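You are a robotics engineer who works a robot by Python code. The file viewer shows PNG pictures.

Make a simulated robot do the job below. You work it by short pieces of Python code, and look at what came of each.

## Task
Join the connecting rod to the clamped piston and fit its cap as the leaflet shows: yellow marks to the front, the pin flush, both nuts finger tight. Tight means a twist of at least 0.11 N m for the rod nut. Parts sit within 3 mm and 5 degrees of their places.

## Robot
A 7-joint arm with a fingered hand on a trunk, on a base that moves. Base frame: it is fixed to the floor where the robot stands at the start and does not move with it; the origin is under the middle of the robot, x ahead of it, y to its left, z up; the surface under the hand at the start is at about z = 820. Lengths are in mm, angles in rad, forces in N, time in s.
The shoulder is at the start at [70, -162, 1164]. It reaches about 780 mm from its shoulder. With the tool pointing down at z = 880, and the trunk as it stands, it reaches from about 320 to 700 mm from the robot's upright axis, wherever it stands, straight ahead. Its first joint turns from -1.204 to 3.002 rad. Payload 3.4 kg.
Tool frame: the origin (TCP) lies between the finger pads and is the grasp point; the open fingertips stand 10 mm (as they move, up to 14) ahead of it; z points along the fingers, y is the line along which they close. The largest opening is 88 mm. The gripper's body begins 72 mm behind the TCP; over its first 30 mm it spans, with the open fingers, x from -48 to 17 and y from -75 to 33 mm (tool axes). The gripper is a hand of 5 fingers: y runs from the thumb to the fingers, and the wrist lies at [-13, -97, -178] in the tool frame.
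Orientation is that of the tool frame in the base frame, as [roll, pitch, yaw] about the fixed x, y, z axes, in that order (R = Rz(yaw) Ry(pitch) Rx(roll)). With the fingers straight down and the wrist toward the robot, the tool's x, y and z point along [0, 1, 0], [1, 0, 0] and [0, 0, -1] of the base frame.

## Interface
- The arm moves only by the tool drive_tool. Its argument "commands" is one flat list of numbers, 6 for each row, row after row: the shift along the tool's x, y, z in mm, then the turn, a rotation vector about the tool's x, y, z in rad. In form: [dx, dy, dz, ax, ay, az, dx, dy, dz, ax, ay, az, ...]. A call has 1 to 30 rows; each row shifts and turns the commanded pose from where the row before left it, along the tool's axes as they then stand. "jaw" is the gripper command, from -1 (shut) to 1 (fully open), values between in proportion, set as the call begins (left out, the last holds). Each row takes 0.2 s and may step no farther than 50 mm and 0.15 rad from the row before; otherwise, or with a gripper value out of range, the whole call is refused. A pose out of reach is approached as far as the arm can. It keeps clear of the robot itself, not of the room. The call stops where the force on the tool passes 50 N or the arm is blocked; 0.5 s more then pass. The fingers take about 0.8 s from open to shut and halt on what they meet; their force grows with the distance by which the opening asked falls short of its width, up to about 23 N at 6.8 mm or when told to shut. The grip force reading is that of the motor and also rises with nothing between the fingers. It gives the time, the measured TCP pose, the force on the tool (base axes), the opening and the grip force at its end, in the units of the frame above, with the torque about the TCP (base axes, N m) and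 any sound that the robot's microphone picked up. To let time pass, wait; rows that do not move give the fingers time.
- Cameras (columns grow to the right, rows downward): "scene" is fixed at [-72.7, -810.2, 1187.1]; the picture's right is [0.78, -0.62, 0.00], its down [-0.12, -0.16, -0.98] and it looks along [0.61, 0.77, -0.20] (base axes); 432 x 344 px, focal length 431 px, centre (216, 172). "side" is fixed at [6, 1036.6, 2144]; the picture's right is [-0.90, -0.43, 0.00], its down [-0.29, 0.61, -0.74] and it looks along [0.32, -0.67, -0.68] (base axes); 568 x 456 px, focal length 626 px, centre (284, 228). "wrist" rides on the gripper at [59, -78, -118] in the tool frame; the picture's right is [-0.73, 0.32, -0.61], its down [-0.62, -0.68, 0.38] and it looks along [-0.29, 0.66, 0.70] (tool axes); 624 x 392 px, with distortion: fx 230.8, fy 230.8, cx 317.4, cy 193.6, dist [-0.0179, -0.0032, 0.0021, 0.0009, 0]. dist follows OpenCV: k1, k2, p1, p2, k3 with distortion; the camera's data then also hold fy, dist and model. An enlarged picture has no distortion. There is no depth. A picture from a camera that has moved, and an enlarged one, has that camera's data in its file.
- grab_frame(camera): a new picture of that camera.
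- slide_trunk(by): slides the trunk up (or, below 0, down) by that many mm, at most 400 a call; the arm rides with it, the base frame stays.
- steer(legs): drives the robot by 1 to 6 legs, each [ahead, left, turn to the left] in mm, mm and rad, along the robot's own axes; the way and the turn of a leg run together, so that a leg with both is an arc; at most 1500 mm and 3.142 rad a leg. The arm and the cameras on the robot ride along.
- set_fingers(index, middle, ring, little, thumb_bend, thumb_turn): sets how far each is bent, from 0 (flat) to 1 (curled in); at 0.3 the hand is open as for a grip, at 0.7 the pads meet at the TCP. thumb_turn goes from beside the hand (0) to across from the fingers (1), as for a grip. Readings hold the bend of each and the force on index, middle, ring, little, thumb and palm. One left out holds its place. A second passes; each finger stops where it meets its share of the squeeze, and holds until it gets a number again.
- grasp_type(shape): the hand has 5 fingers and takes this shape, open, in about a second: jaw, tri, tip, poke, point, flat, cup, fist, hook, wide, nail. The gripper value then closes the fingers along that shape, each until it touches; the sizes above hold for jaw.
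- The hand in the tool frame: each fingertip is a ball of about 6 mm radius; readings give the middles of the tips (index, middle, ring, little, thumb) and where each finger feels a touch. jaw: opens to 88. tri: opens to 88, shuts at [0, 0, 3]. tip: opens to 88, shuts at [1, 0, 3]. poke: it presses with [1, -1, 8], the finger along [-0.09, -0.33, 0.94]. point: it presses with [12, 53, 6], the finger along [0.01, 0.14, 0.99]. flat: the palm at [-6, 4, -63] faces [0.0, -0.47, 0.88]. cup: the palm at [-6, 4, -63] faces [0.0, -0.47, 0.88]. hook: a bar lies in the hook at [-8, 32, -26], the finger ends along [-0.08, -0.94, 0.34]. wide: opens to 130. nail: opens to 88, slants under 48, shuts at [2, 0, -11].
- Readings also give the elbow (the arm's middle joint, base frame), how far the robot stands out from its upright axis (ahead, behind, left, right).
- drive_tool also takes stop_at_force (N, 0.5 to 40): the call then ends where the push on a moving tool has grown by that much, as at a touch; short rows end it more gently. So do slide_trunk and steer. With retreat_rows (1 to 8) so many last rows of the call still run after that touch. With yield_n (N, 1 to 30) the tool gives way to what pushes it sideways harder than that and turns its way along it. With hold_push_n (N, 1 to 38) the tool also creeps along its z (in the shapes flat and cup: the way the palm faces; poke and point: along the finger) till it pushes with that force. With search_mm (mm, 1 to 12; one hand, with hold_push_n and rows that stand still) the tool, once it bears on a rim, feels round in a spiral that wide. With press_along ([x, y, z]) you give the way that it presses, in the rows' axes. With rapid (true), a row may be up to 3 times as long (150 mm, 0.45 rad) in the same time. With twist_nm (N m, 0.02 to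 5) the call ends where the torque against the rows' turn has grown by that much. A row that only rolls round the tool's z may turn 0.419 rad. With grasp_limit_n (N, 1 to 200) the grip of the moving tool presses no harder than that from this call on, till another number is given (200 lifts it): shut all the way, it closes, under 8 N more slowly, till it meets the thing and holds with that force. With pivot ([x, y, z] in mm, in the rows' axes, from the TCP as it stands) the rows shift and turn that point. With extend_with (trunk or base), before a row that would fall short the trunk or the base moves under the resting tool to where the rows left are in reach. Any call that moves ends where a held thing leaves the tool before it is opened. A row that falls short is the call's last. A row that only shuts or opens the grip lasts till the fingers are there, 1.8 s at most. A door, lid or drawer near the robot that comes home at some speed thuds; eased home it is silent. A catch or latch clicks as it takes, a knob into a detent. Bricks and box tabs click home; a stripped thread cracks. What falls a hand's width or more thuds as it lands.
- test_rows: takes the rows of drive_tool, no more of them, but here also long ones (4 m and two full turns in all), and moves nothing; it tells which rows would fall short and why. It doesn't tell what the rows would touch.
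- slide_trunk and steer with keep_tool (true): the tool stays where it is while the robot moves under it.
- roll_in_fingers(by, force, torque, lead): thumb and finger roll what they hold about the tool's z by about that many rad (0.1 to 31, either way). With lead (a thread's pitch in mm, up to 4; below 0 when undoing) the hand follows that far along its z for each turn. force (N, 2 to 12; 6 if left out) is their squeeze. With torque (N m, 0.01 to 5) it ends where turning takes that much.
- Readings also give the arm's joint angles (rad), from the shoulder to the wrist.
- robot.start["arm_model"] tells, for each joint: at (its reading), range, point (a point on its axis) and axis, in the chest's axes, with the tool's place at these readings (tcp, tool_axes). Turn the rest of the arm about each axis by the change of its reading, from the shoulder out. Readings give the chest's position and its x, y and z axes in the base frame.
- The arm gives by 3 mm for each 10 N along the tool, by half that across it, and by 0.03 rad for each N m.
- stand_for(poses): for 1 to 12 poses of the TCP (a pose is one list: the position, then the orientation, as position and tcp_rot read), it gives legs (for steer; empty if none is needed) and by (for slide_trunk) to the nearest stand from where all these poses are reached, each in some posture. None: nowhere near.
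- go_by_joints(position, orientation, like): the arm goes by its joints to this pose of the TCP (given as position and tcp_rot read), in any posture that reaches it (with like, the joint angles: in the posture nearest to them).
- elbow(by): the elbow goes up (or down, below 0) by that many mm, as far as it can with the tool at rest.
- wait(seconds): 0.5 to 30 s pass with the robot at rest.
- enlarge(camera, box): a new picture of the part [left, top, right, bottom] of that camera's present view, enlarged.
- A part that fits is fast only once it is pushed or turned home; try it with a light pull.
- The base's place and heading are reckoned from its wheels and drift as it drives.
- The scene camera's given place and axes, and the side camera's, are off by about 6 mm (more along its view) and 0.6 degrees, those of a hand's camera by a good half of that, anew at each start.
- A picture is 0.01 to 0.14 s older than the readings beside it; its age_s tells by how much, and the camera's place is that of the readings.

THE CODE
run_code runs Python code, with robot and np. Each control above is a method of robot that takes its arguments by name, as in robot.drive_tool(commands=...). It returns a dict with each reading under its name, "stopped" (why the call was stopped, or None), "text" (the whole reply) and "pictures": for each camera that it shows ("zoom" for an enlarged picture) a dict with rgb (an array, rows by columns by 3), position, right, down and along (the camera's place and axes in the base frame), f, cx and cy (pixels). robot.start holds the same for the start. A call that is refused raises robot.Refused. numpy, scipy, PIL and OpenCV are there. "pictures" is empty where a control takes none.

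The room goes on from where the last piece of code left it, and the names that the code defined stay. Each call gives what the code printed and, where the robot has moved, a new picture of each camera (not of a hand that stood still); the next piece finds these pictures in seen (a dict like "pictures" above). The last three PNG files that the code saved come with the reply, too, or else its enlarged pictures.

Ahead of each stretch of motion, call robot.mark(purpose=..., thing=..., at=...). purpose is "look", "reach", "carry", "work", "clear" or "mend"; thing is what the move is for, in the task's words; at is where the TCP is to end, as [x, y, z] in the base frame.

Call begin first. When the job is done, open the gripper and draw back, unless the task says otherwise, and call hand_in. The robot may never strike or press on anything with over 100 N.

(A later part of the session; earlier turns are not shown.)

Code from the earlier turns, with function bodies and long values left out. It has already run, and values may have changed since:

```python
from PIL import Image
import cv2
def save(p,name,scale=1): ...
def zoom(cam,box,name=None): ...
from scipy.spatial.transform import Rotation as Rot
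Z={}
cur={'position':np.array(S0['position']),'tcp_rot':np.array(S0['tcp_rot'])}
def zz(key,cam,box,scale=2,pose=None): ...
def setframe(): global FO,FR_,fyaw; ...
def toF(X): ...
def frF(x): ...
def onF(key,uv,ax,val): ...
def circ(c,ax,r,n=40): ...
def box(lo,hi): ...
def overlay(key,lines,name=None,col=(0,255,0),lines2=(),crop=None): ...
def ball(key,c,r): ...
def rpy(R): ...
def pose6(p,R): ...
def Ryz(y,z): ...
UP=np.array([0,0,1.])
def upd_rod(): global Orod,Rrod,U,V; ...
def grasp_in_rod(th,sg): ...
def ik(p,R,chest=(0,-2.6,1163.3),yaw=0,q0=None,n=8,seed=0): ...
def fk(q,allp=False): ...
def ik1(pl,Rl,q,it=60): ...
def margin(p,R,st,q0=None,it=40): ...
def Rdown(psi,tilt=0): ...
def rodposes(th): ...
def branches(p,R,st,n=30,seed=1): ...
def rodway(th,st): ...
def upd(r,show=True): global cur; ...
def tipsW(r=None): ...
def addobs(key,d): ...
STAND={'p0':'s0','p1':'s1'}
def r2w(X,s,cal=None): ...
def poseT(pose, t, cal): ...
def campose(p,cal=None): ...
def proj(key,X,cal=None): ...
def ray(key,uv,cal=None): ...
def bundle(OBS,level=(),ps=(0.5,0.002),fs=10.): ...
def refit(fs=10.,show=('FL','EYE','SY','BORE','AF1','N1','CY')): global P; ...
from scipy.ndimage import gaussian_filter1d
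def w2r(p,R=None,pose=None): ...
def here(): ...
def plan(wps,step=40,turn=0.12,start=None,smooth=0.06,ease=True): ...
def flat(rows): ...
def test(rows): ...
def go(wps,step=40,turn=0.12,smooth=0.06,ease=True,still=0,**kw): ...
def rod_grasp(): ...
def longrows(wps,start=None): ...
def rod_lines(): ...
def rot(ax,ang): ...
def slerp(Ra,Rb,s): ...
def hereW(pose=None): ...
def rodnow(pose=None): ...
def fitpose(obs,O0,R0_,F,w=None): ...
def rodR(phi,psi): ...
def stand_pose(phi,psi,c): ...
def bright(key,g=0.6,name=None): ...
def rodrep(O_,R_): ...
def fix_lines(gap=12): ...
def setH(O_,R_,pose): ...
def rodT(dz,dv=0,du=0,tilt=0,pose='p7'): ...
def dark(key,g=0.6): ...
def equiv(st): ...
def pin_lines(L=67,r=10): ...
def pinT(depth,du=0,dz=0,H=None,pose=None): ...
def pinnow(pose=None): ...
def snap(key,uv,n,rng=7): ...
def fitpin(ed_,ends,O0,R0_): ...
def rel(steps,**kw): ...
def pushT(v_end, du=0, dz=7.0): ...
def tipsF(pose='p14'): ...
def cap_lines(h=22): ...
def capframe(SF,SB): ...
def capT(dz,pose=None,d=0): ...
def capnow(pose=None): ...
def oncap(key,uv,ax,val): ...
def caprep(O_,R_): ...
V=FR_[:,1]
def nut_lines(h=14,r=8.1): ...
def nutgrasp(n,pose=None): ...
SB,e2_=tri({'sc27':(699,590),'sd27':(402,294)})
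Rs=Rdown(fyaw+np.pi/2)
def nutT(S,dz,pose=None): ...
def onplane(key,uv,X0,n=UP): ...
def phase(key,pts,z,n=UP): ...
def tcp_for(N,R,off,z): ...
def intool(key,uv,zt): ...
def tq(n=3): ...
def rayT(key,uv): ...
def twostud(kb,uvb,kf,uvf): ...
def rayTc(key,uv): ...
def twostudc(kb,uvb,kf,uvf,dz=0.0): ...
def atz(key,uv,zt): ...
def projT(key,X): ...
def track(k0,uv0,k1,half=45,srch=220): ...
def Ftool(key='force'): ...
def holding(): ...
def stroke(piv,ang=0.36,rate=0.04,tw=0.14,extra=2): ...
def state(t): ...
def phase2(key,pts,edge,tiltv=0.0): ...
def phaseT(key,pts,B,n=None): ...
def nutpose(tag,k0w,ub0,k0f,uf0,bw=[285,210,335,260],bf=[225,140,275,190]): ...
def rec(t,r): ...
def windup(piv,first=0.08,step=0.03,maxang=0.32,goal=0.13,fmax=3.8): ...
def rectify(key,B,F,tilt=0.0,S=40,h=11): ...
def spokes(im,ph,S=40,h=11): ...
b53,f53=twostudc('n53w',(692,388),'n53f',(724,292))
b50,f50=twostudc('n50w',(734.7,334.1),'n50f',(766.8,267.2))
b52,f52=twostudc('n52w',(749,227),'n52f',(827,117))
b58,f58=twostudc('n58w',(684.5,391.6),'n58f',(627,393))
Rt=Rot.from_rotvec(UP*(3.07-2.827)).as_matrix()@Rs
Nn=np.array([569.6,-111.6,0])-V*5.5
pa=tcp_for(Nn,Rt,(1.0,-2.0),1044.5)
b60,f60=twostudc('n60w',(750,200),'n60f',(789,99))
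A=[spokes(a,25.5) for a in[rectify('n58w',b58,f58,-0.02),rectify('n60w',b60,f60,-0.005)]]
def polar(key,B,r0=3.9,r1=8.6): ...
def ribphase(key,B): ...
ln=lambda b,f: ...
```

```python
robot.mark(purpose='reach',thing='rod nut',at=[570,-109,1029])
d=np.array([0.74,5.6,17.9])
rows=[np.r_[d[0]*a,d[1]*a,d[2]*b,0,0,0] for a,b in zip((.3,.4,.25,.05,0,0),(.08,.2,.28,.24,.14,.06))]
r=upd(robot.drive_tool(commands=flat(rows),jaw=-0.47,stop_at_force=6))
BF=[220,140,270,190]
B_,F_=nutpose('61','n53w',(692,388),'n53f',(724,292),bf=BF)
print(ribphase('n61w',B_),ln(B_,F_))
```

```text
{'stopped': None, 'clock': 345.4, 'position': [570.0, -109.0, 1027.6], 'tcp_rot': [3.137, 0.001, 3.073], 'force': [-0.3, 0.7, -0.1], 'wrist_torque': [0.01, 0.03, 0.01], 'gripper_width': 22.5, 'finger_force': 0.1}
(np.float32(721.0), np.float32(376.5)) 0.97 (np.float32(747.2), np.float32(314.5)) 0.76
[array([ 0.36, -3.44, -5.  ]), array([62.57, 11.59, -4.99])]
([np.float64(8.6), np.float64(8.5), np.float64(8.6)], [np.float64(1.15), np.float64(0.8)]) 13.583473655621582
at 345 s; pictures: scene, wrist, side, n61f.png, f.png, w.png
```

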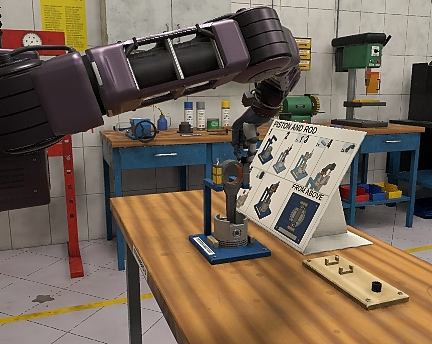

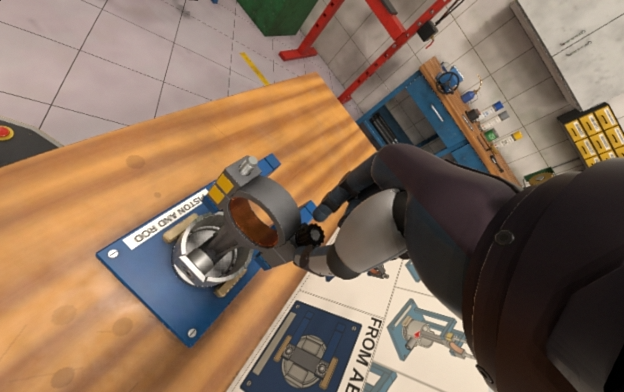

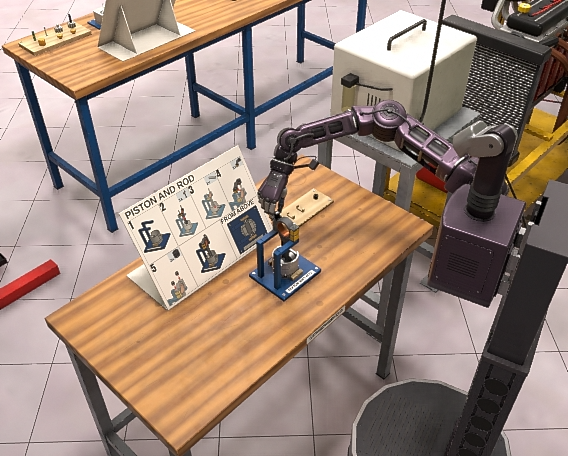

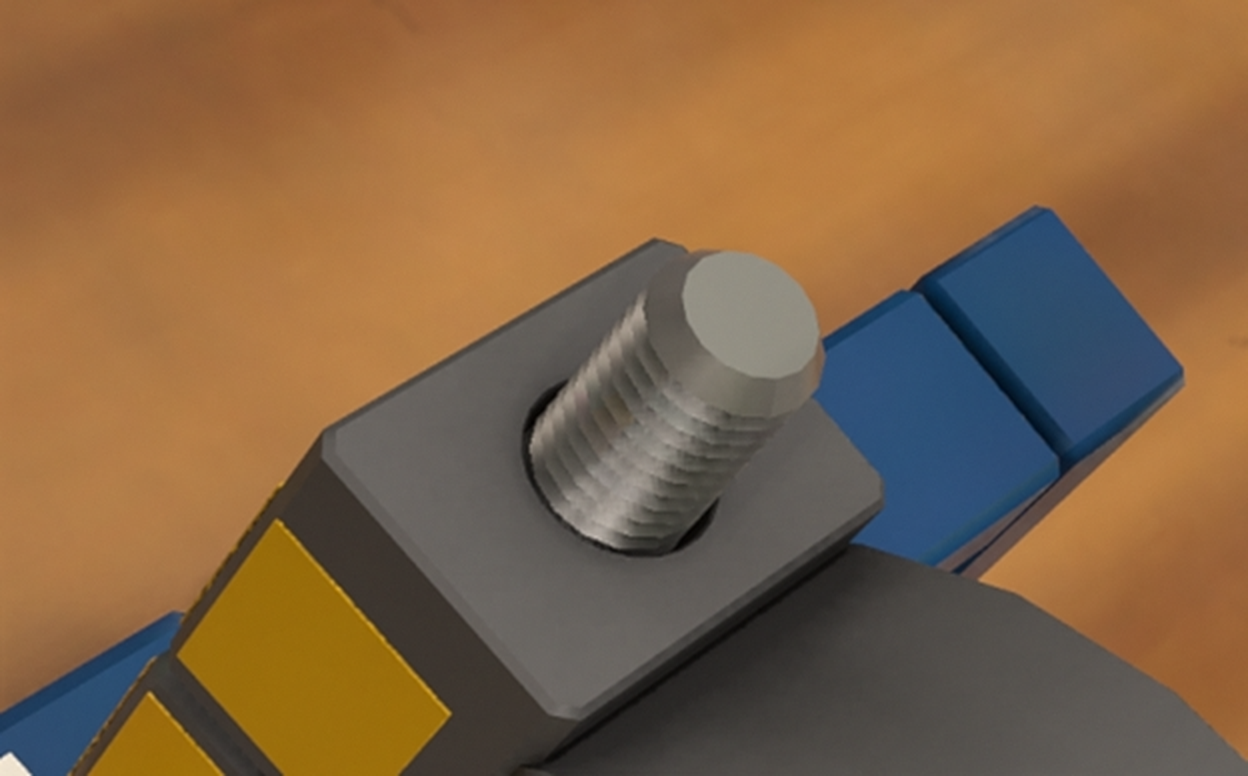

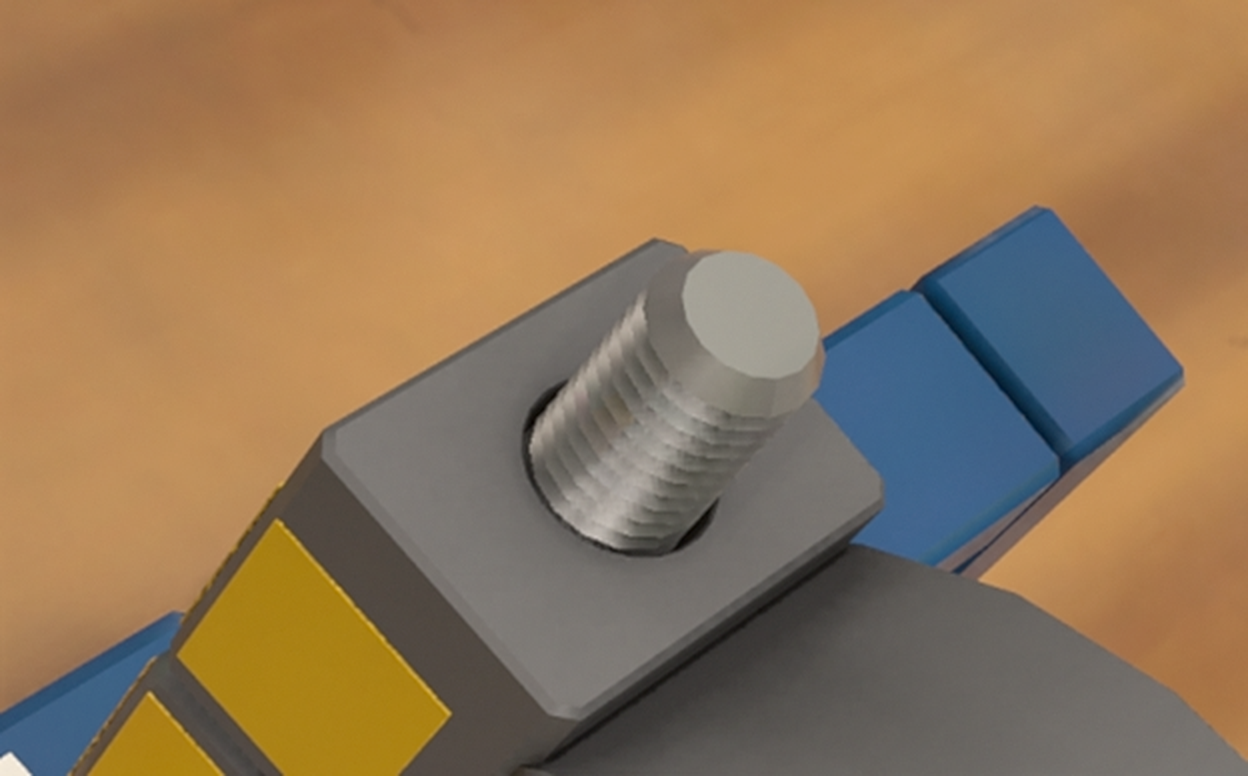

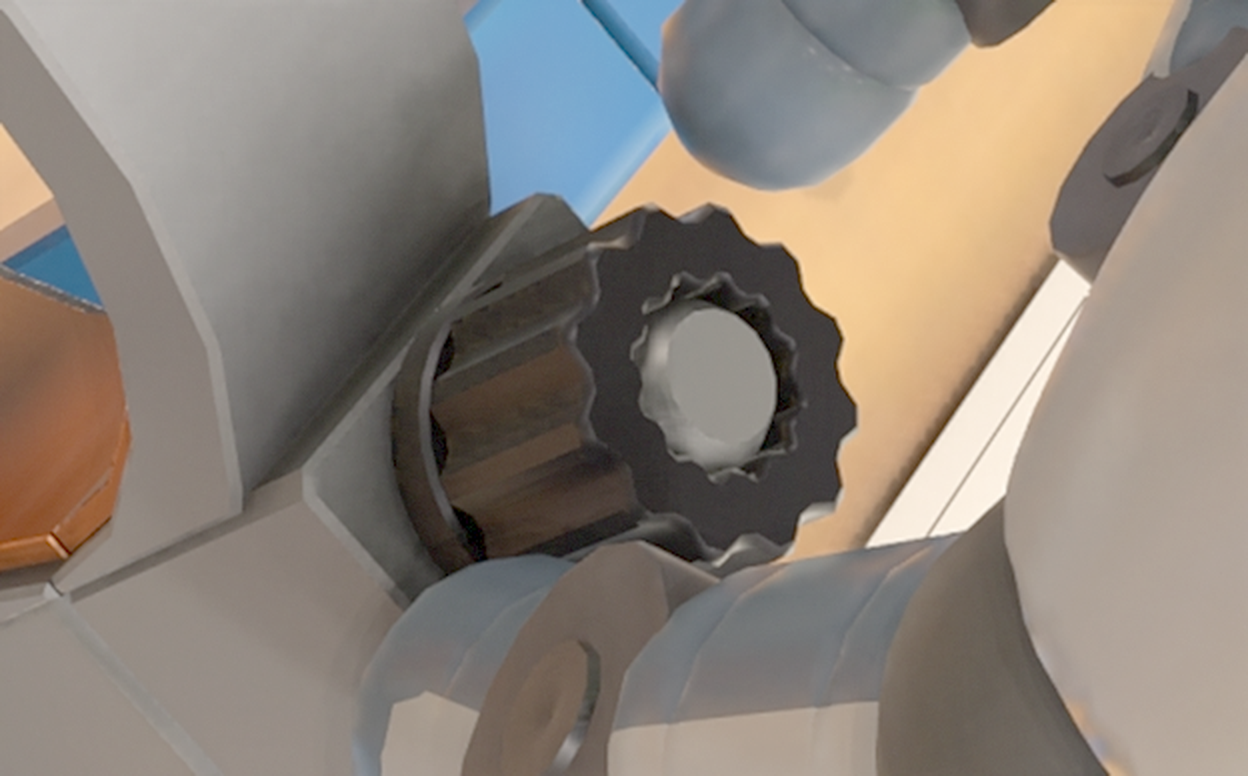

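```python
B_,F_=twostudc('n61w',(721,376.5),'n61f',(751,314)); print(B_.round(2))
for it in range(3):
    ex=B_[0]-1.1; ez=B_[2]+4.3; ey=B_[1]+2.7
    if abs(ex)<0.3 and -0.45<ez<0.7: break
    upd(robot.drive_tool(commands=[ex*0.8 if abs(ex)>0.15 else 0,ey*0.8 if abs(ey)>0.6 else 0,ez*0.8 if abs(ez)>0.3 else 0,0,0,0]),show=False)
    B_,F_=nutpose('62','n61w',(721,376.5),'n61f',(751,314),bf=BF)
print(cur['clock'],cur['fingertips'])
```

```text
[ 0.3  -3.36 -4.88]
(np.float32(720.4), np.float32(373.2)) 0.99 (np.float32(749.3), np.float32(310.0)) 0.99
[array([ 0.55, -3.21, -4.99]), array([62.75, 11.85, -4.98])]
(np.float32(714.9), np.float32(365.1)) 0.99 (np.float32(747.4), np.float32(306.1)) 0.99
[array([ 0.85, -2.8 , -4.43]), array([63.08, 12.15, -4.42])]
346.1 [[0.4, 18.1, 3.6], [-6.9, -2.5, -38.8], [-21.0, -6.1, -47.1], [-31.4, -7.0, -51.5], [-0.4, -19.5, 2.6]]
at 346 s; pictures: scene, wrist, side, n62f.png, f.png, w.png
```

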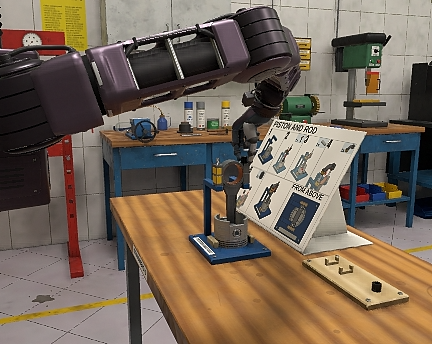

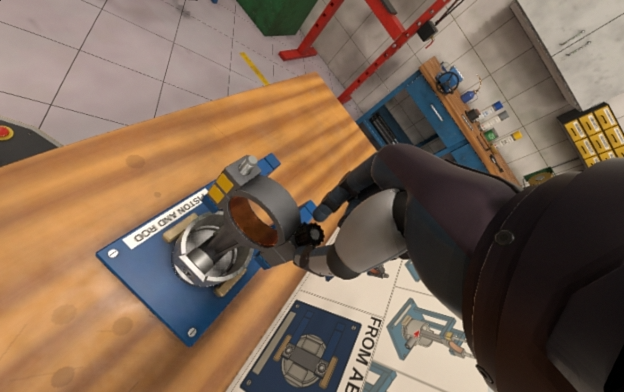

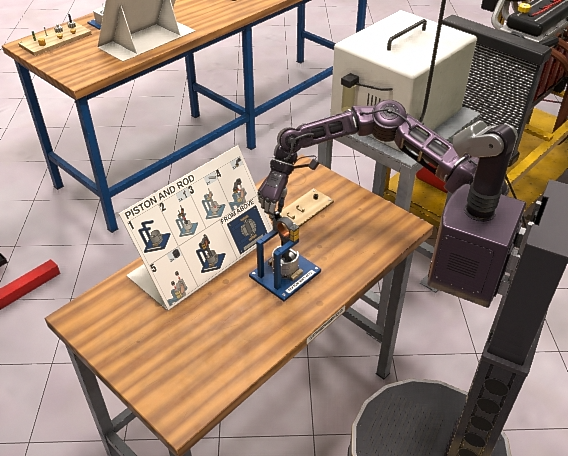

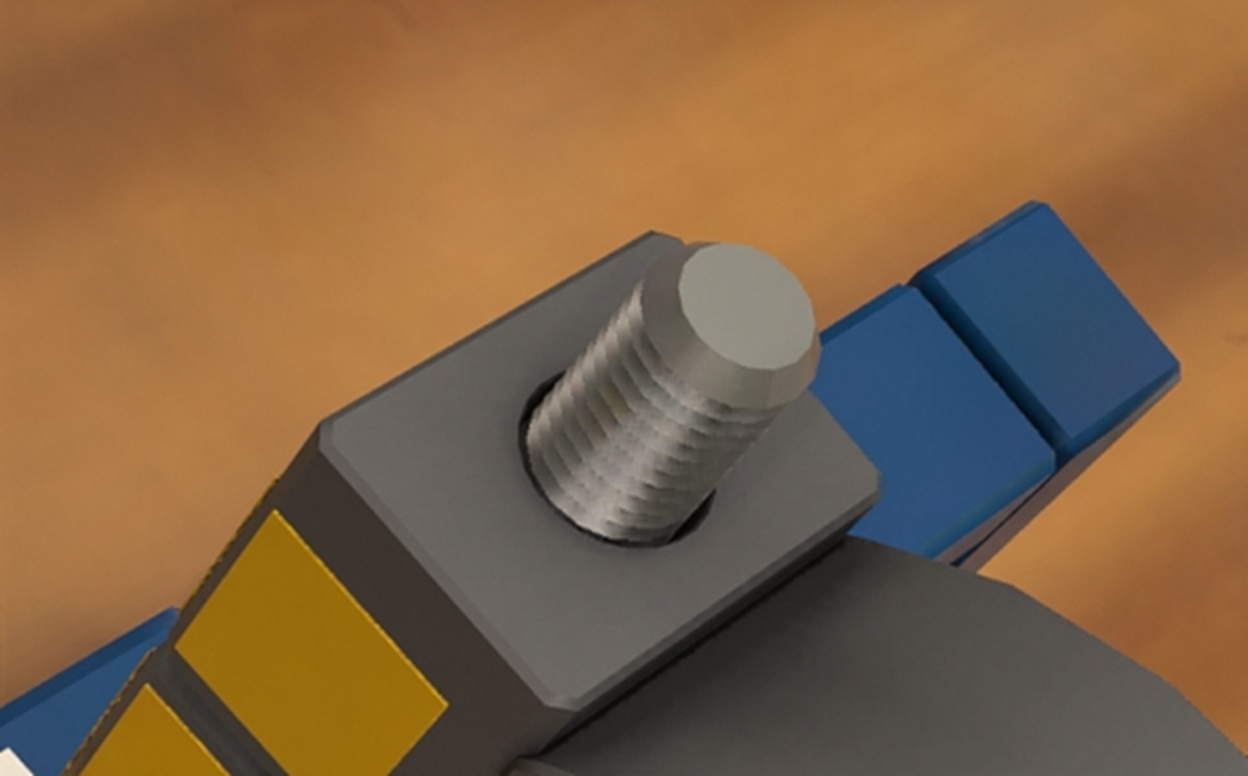

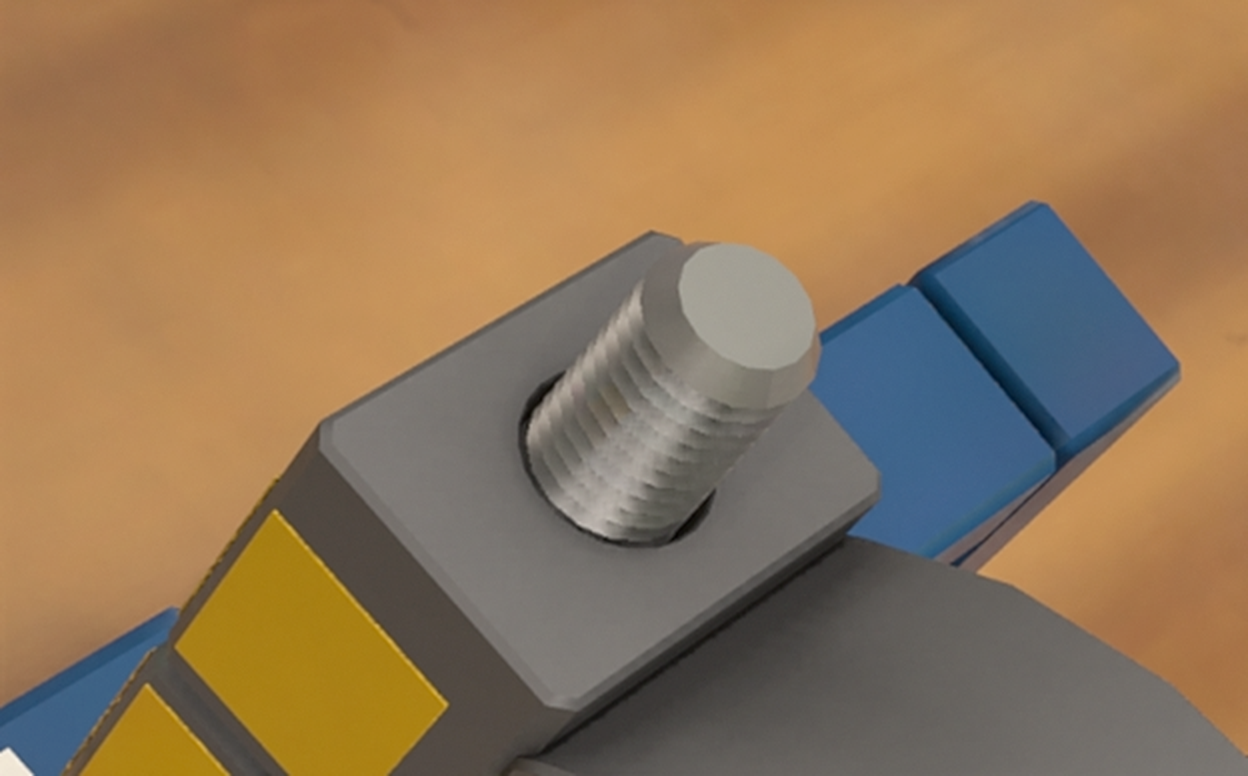

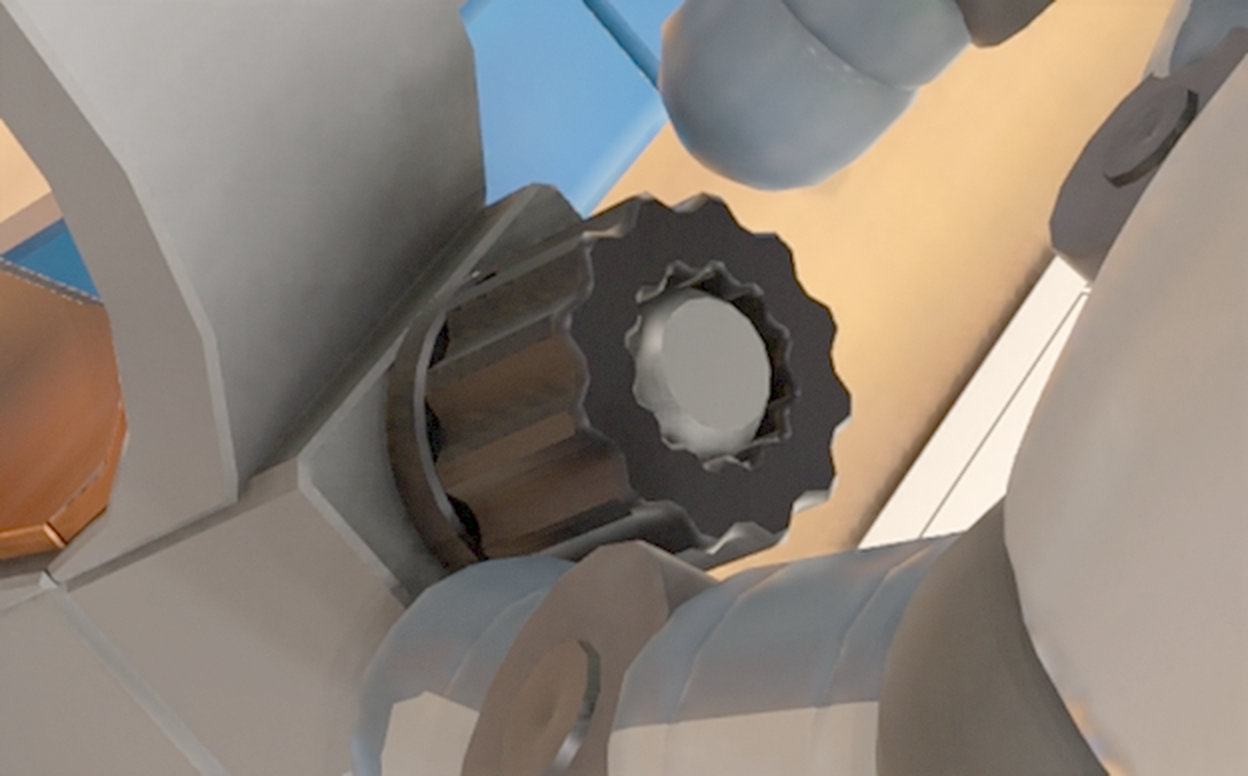

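```python
def look(tag,k0,uv0,zt,box=[285,210,335,260]):
    p=dict(zoom('wrist',box)); p['scale']=2; p['cam']='wrist'; p['tcp']=here(); p['pose']=None; Z[tag]=p; dark(tag,0.5)
    uv,q=track(k0,uv0,tag,half=30); B=atz(tag,uv,zt); ph,amp=ribphase(tag,B); return B,ph[2],q,uv
def windup2(name,k0,uv0,B0,first=0.08,step=0.03,maxang=0.36,goal=0.125,fmax=4.5,maxlag=9.0,maxdrift=1.1,Ft=0.0,gain=0.2):
    piv=[B0[0],B0[1],0]; keys=[]; H=[]
    def obs(t,r):
        upd(r,show=False); tag='%s_%d'%(name,len(keys)); keys.append(tag)
        if not holding(): state(t); return None
        B,ph,q,uv=look(tag,k0,uv0,B0[2]); F=Ftool('force'); H.append((t,cur['wrist_torque'][2],F,B,ph))
        lag=(H[0][4]-ph+10)%30-10
        print('%-10s t%.1f Tz %.2f F %s nut %s lag %.1f q%.2f ff %.1f %.1f'%(t,cur['clock'],cur['wrist_torque'][2],F,B[:2].round(2),lag,q,cur['finger forces'][0],cur['finger forces'][4]),cur['fingertips'][0],cur['fingertips'][4])
        return lag<maxlag and abs(B[0]-H[0][3][0])<maxdrift and abs(F[0])<fmax
    ok=obs('closed',robot.drive_tool(commands=[0,0,0,0,0,0]*3,jaw=-1,grasp_limit_n=200)); tot=0
    while ok and tot<maxang:
        a=first if tot==0 else step; n=int(np.ceil(a/0.031))
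        Fx=np.mean([h[2][0] for h in H[-2:]]); dx=float(np.clip(gain*(Fx+Ft),-0.5,0.5))
        ok=obs('turn %.2f'%(tot+a),robot.drive_tool(commands=[dx/n,0,0,0,0,a/n]*n,pivot=piv)); tot+=a
        if len(H)>3 and np.mean([h[1] for h in H[-3:]])>=goal: print('REACHED'); break
    tz=[]
    if holding() and abs(Ftool('force')[0])<3 and H[-1][1]>0.07:
        for i in range(3):
            upd(robot.wait(seconds=0.5),show=False); tz.append(cur['wrist_torque'][2])
            if not holding() or abs(Ftool('force')[0])>4: break
        print('held',tz,Ftool('mean force'))
    if holding():
        upd(robot.drive_tool(commands=[0,0,-0.05,0,0,0]*3,jaw=-0.47,stop_at_force=10),show=False); state('opened')
    else: print('LOST')
    return keys,H,tot
robot.mark(purpose='work',thing='rod nut',at=[570,-109,1028])
b62,f62=B_,F_
keys,H,tot=windup2('A','n62w',(714.9,365.1),b62)
ims=[cv2.resize(np.asarray(Z[k]['rgb'])[:,130:500],None,fx=0.95,fy=0.95) for k in keys if k in Z]
while len(ims)%4: ims.append(ims[0]*0)
Image.fromarray(np.vstack([np.hstack(ims[i:i+4]) for i in range(0,len(ims),4)])).save('seq.png')
```

```text
closed     t347.8 Tz 0.03 F [ 1.2 -1.5 -0.2] nut [ 1.3  -1.65] lag 0.0 q0.94 ff 20.8 22.2 [0.6, 7.8, 3.0] [0.1, -13.0, 2.8]
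turn 0.08  t348.7 Tz 0.05 F [ 1.2  0.7 -0.1] nut [ 1.28 -1.07] lag 5.0 q0.93 ff 22.4 21.8 [0.6, 7.8, 3.0] [-1.2, -13.1, 2.1]
turn 0.11  t349.4 Tz 0.07 F [ 2.1  1.3 -0.4] nut [ 0.92 -0.79] lag 5.1 q0.93 ff 23.0 21.6 [0.6, 7.8, 3.0] [-2.7, -12.0, 1.8]
turn 0.14  t350.1 Tz -0.01 F [-3.   0.2  0.2] nut [ 5.52 -0.19] lag 6.3 q0.94 ff 20.2 20.3 [0.6, 7.8, 3.0] [1.3, -10.5, 2.4]
opened clk 351.6 stop None Tz 0.01 Ft [-0.1  0.2 -0.7] yaw 2.934 ff 0.0 0.1 tips [1.1, 17.5, 2.9] [1.0, -18.7, 3.4] touch None None
at 352 s; pictures: scene, wrist, side, seq.png
```

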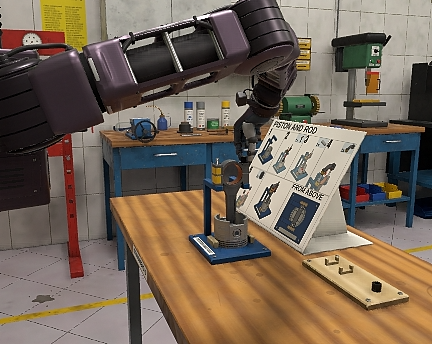

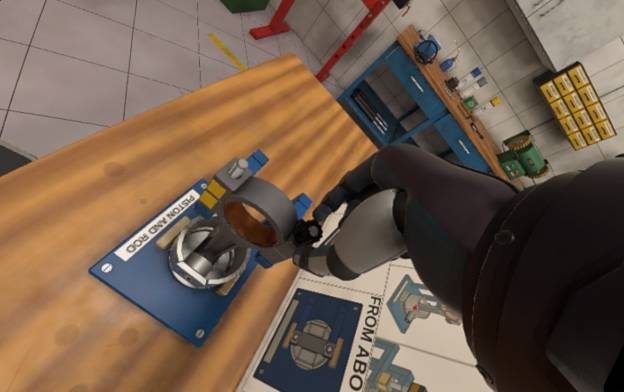

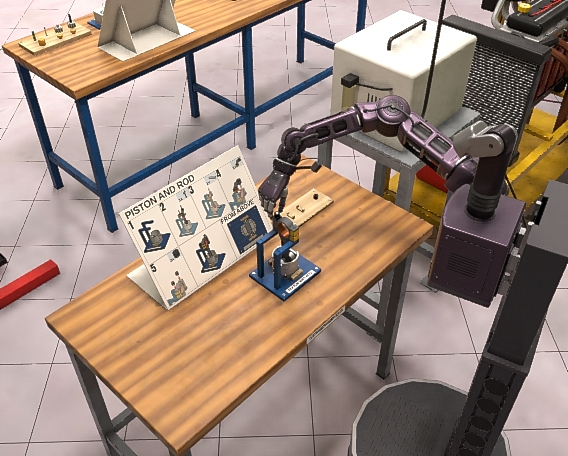

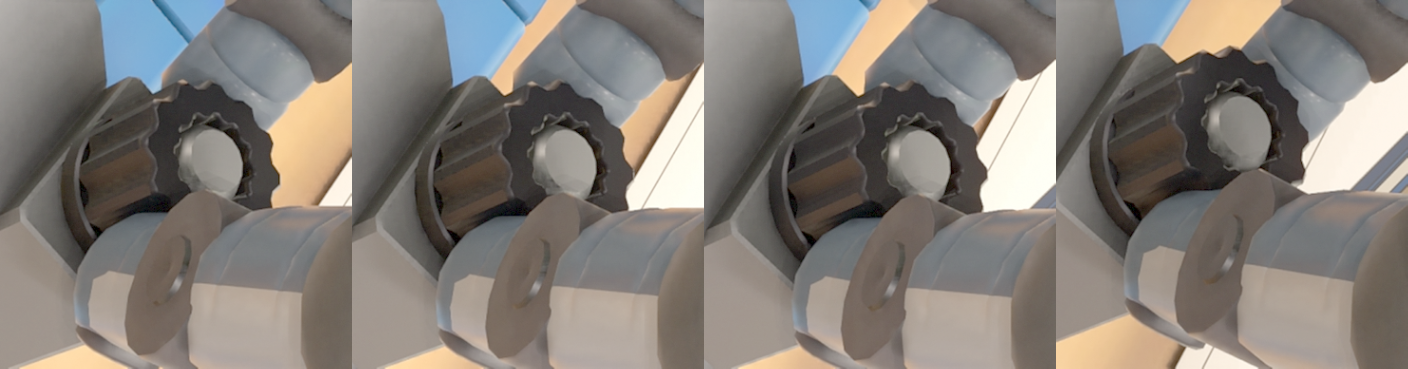

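```python
for k in ['n62w']+keys:
    p,R=Z[k]['tcp']; print(k,p,((p-SB)@FR_).round(1),np.degrees(np.arctan2(R[1,0],R[0,0])).round(1),(R.T@UP).round(4))
print(cur['position'],((np.array(cur['position'])-SB)@FR_).round(1))
a=np.asarray(Z['A_2']['rgb']); b=np.asarray(Z['A_3']['rgb'])
Image.fromarray(np.vstack([a,b])).resize((1248,1552)).save('seq.png')
B_,F_=nutpose('63','n61w',(721,376.5),'n61f',(751,314),bf=[215,145,265,195]); print(ribphase('n63w',B_),ln(B_,F_))
Image.fromarray(np.vstack([a,b])).resize((1248,1552)).save('seq.png')
```

```text
n62w [ 571.3 -110.1 1028.7] [ 2.8  2.  -3.8] 176.0 [-0.001  0.005 -1.   ]
A_0 [ 571.5 -110.4 1029.1] [ 3.   1.8 -3.4] 176.0 [-0.001  0.005 -1.   ]
A_1 [ 571.7 -110.6 1029.2] [ 3.3  1.6 -3.3] 171.6 [ 0.002  0.005 -1.   ]
A_2 [ 570.5 -110.  1028.2] [ 2.   1.8 -4.3] 169.7 [-0.003  0.001 -1.   ]
A_3 [ 574.4 -111.7 1029.1] [ 6.2  1.4 -3.4] 167.9 [-0.004  0.005 -1.   ]
[572.5, -111.8, 1028.4] [ 4.4  0.7 -4.1]
(np.float32(693.0), np.float32(315.8)) 0.96 (np.float32(511.6), np.float32(644.4)) 0.69
[array([-0.88,  4.44,  2.68]), array([61.98, -7.62,  2.64])]
([np.float64(29.9), np.float64(0.3), np.float64(0.1)], [np.float64(1.04), np.float64(1.29)]) -10.858623021214209
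at 352 s; pictures: f.png, w.png, seq.png
```

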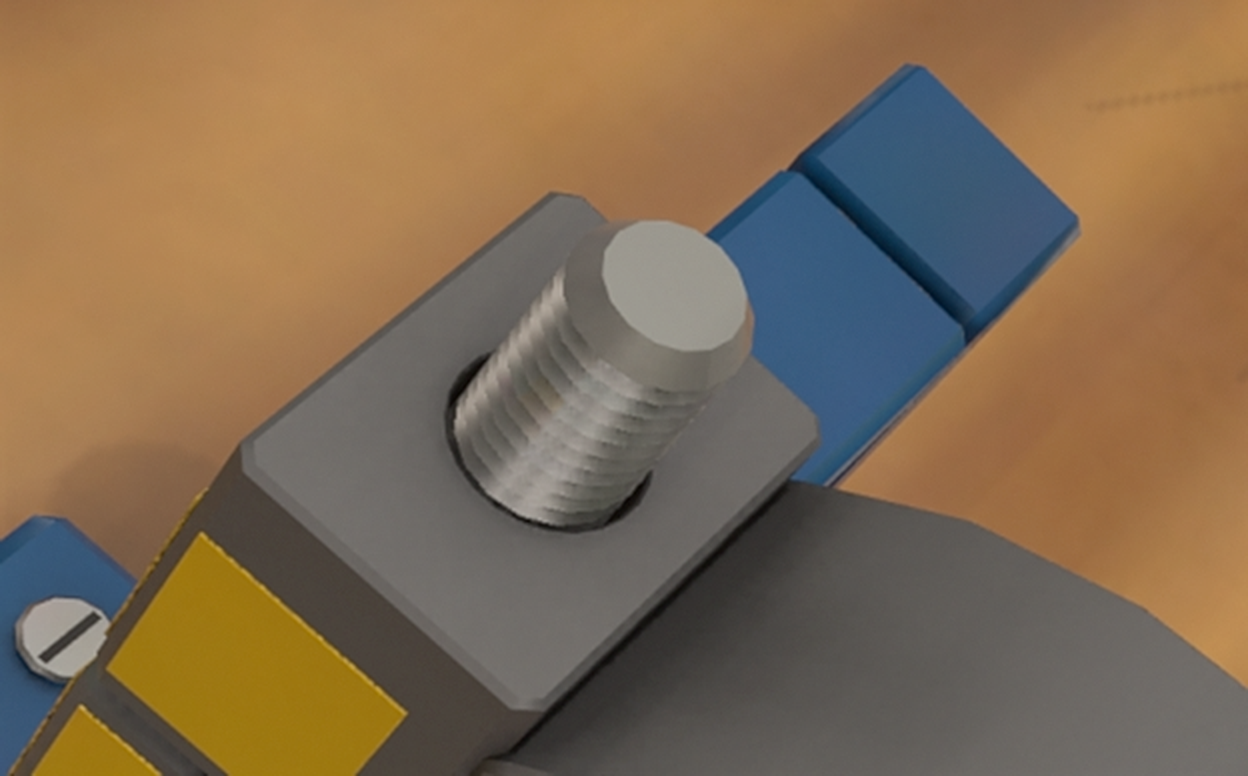

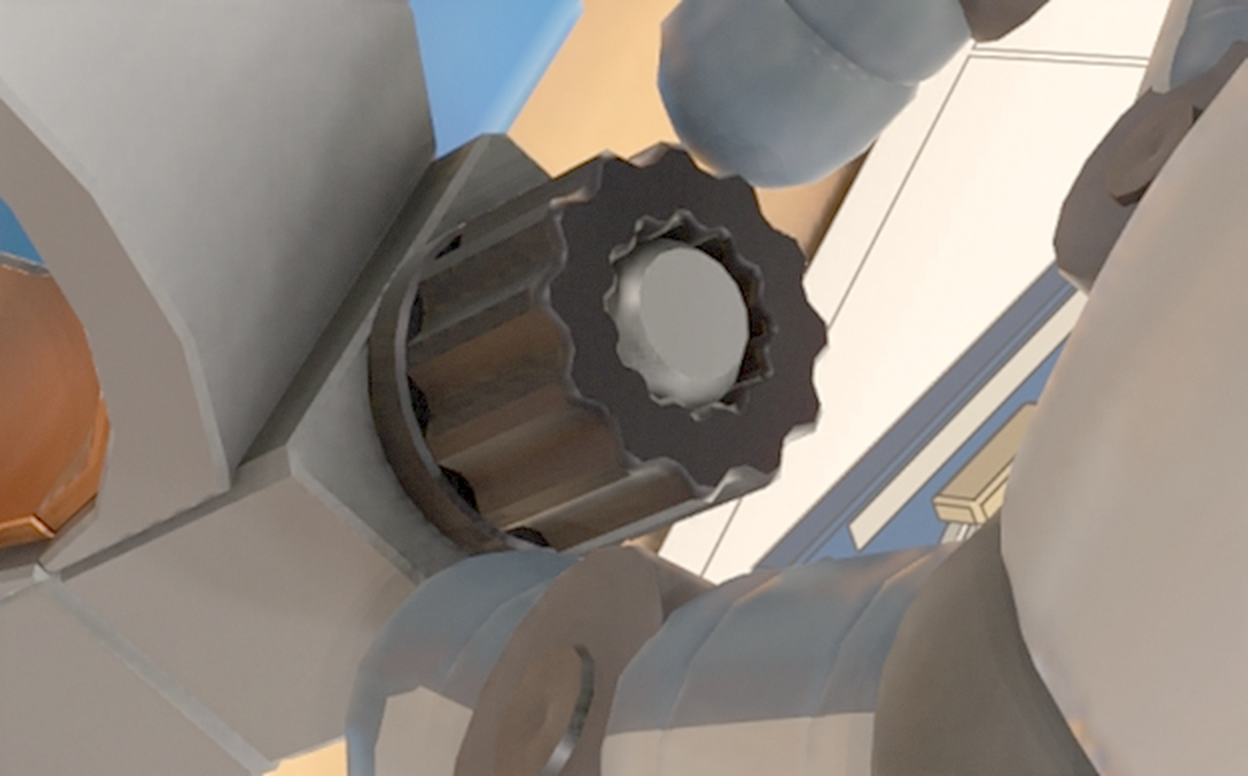

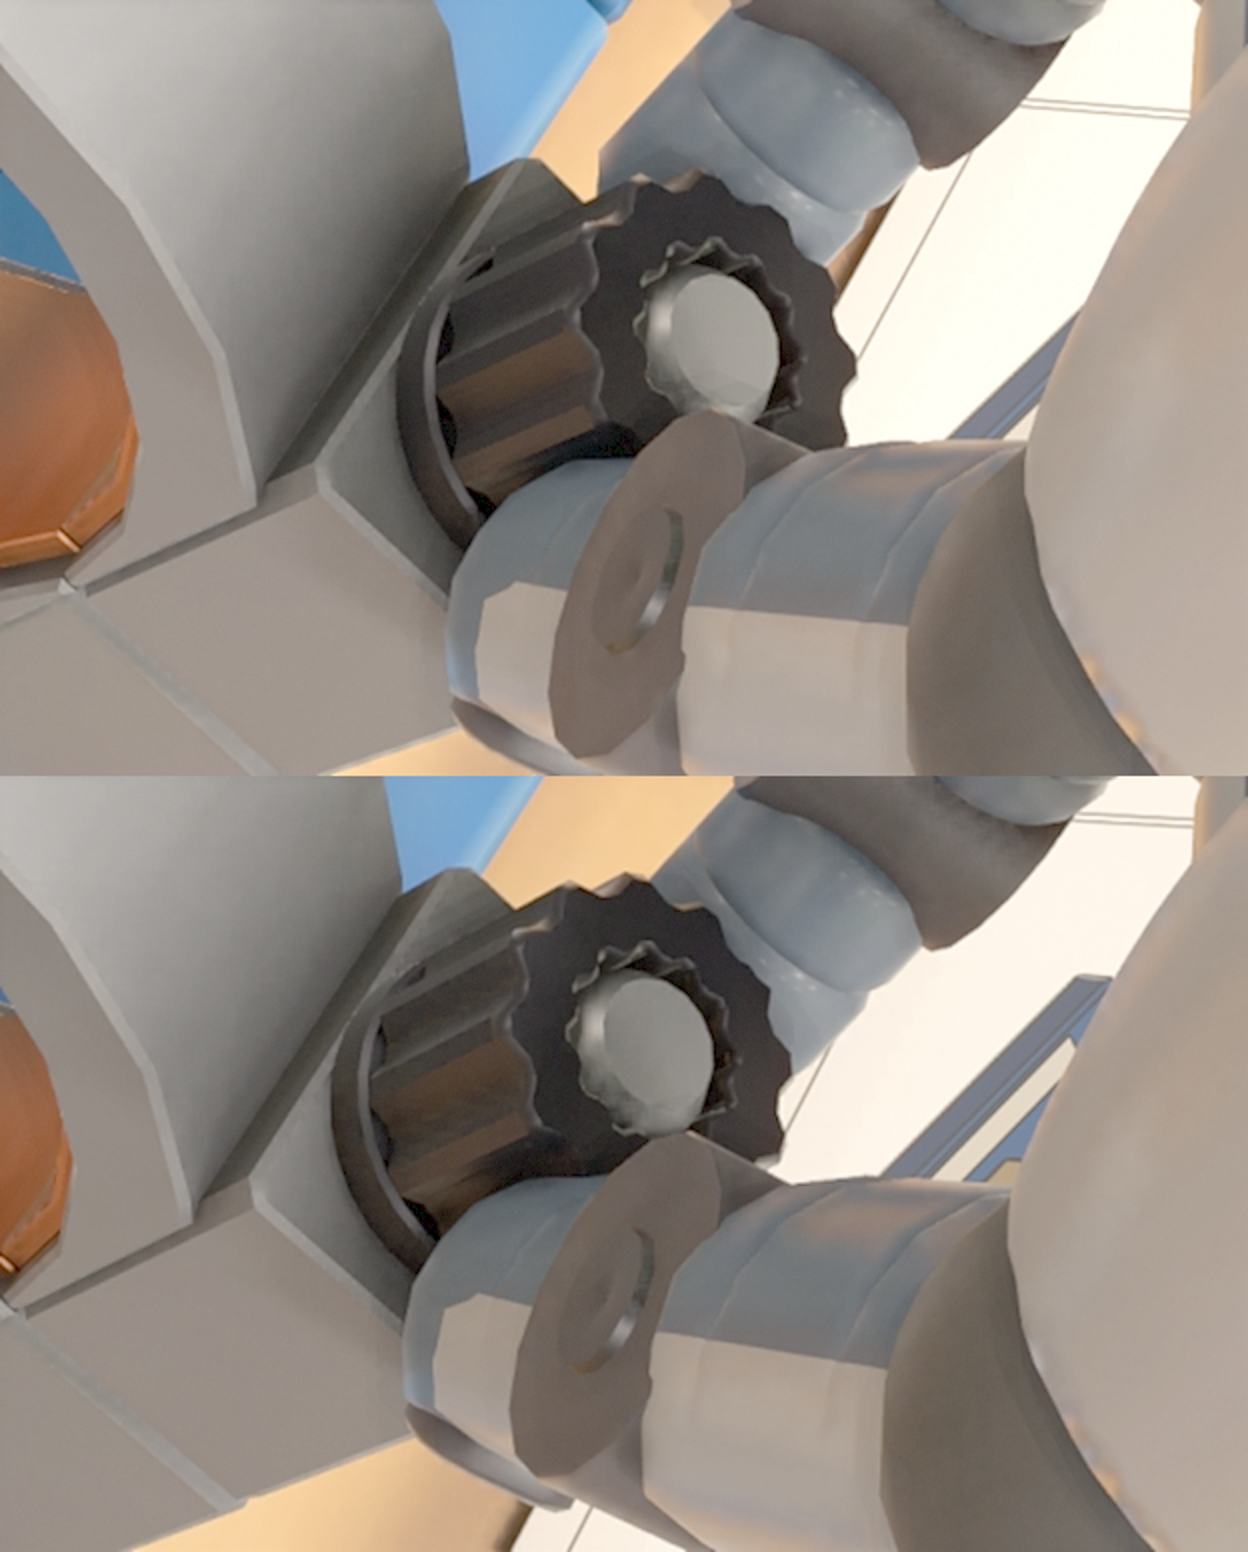

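```python
B_,F_=twostudc('n63w',(693,315.8),'n63f',(675,285)); print(B_.round(2),ribphase('n63w',B_),ln(B_,F_))
BF=[215,145,265,195]
def centre(B_,tag,k0w,ub0,k0f,uf0,bf,tx=0.45,ty=-2.8,tz=-4.3,n=4):
    F_=None
    for it in range(n):
        ex=B_[0]-tx; ez=B_[2]-tz; ey=B_[1]-ty
        if abs(ex)<0.2 and -0.5<ez<0.7 and abs(ey)<1.0: break
        upd(robot.drive_tool(commands=[ex*0.8 if abs(ex)>0.12 else 0,ey*0.8 if abs(ey)>0.6 else 0,ez*0.8 if abs(ez)>0.35 else 0,0,0,0]),show=False)
        B_,F_=nutpose(tag,k0w,ub0,k0f,uf0,bf=bf)
    return B_,F_
robot.mark(purpose='reach',thing='rod nut',at=[570,-109,1029])
B_,F_=centre(B_,'64','n63w',(693,315.8),'n63f',(675,285),BF)
print(cur['clock'],ribphase('n64w',B_),ln(B_,F_))
```

```text
[ 2.5  -0.36 -4.02] ([np.float64(30.0), np.float64(1.4), np.float64(0.4)], [np.float64(1.11), np.float64(0.4)]) 5.847820270106428
(np.float32(713.4), np.float32(383.8)) 0.99 (np.float32(689.2), np.float32(352.0)) 0.92
[array([ 0.49, -2.97, -3.97]), array([64.15,  3.67, -3.95])]
352.3 ([np.float64(0.4), np.float64(1.2), np.float64(0.6)], [np.float64(1.16), np.float64(0.55)]) 5.951633249883092
at 352 s; pictures: scene, wrist, side, n64f.png, f.png, w.png
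```

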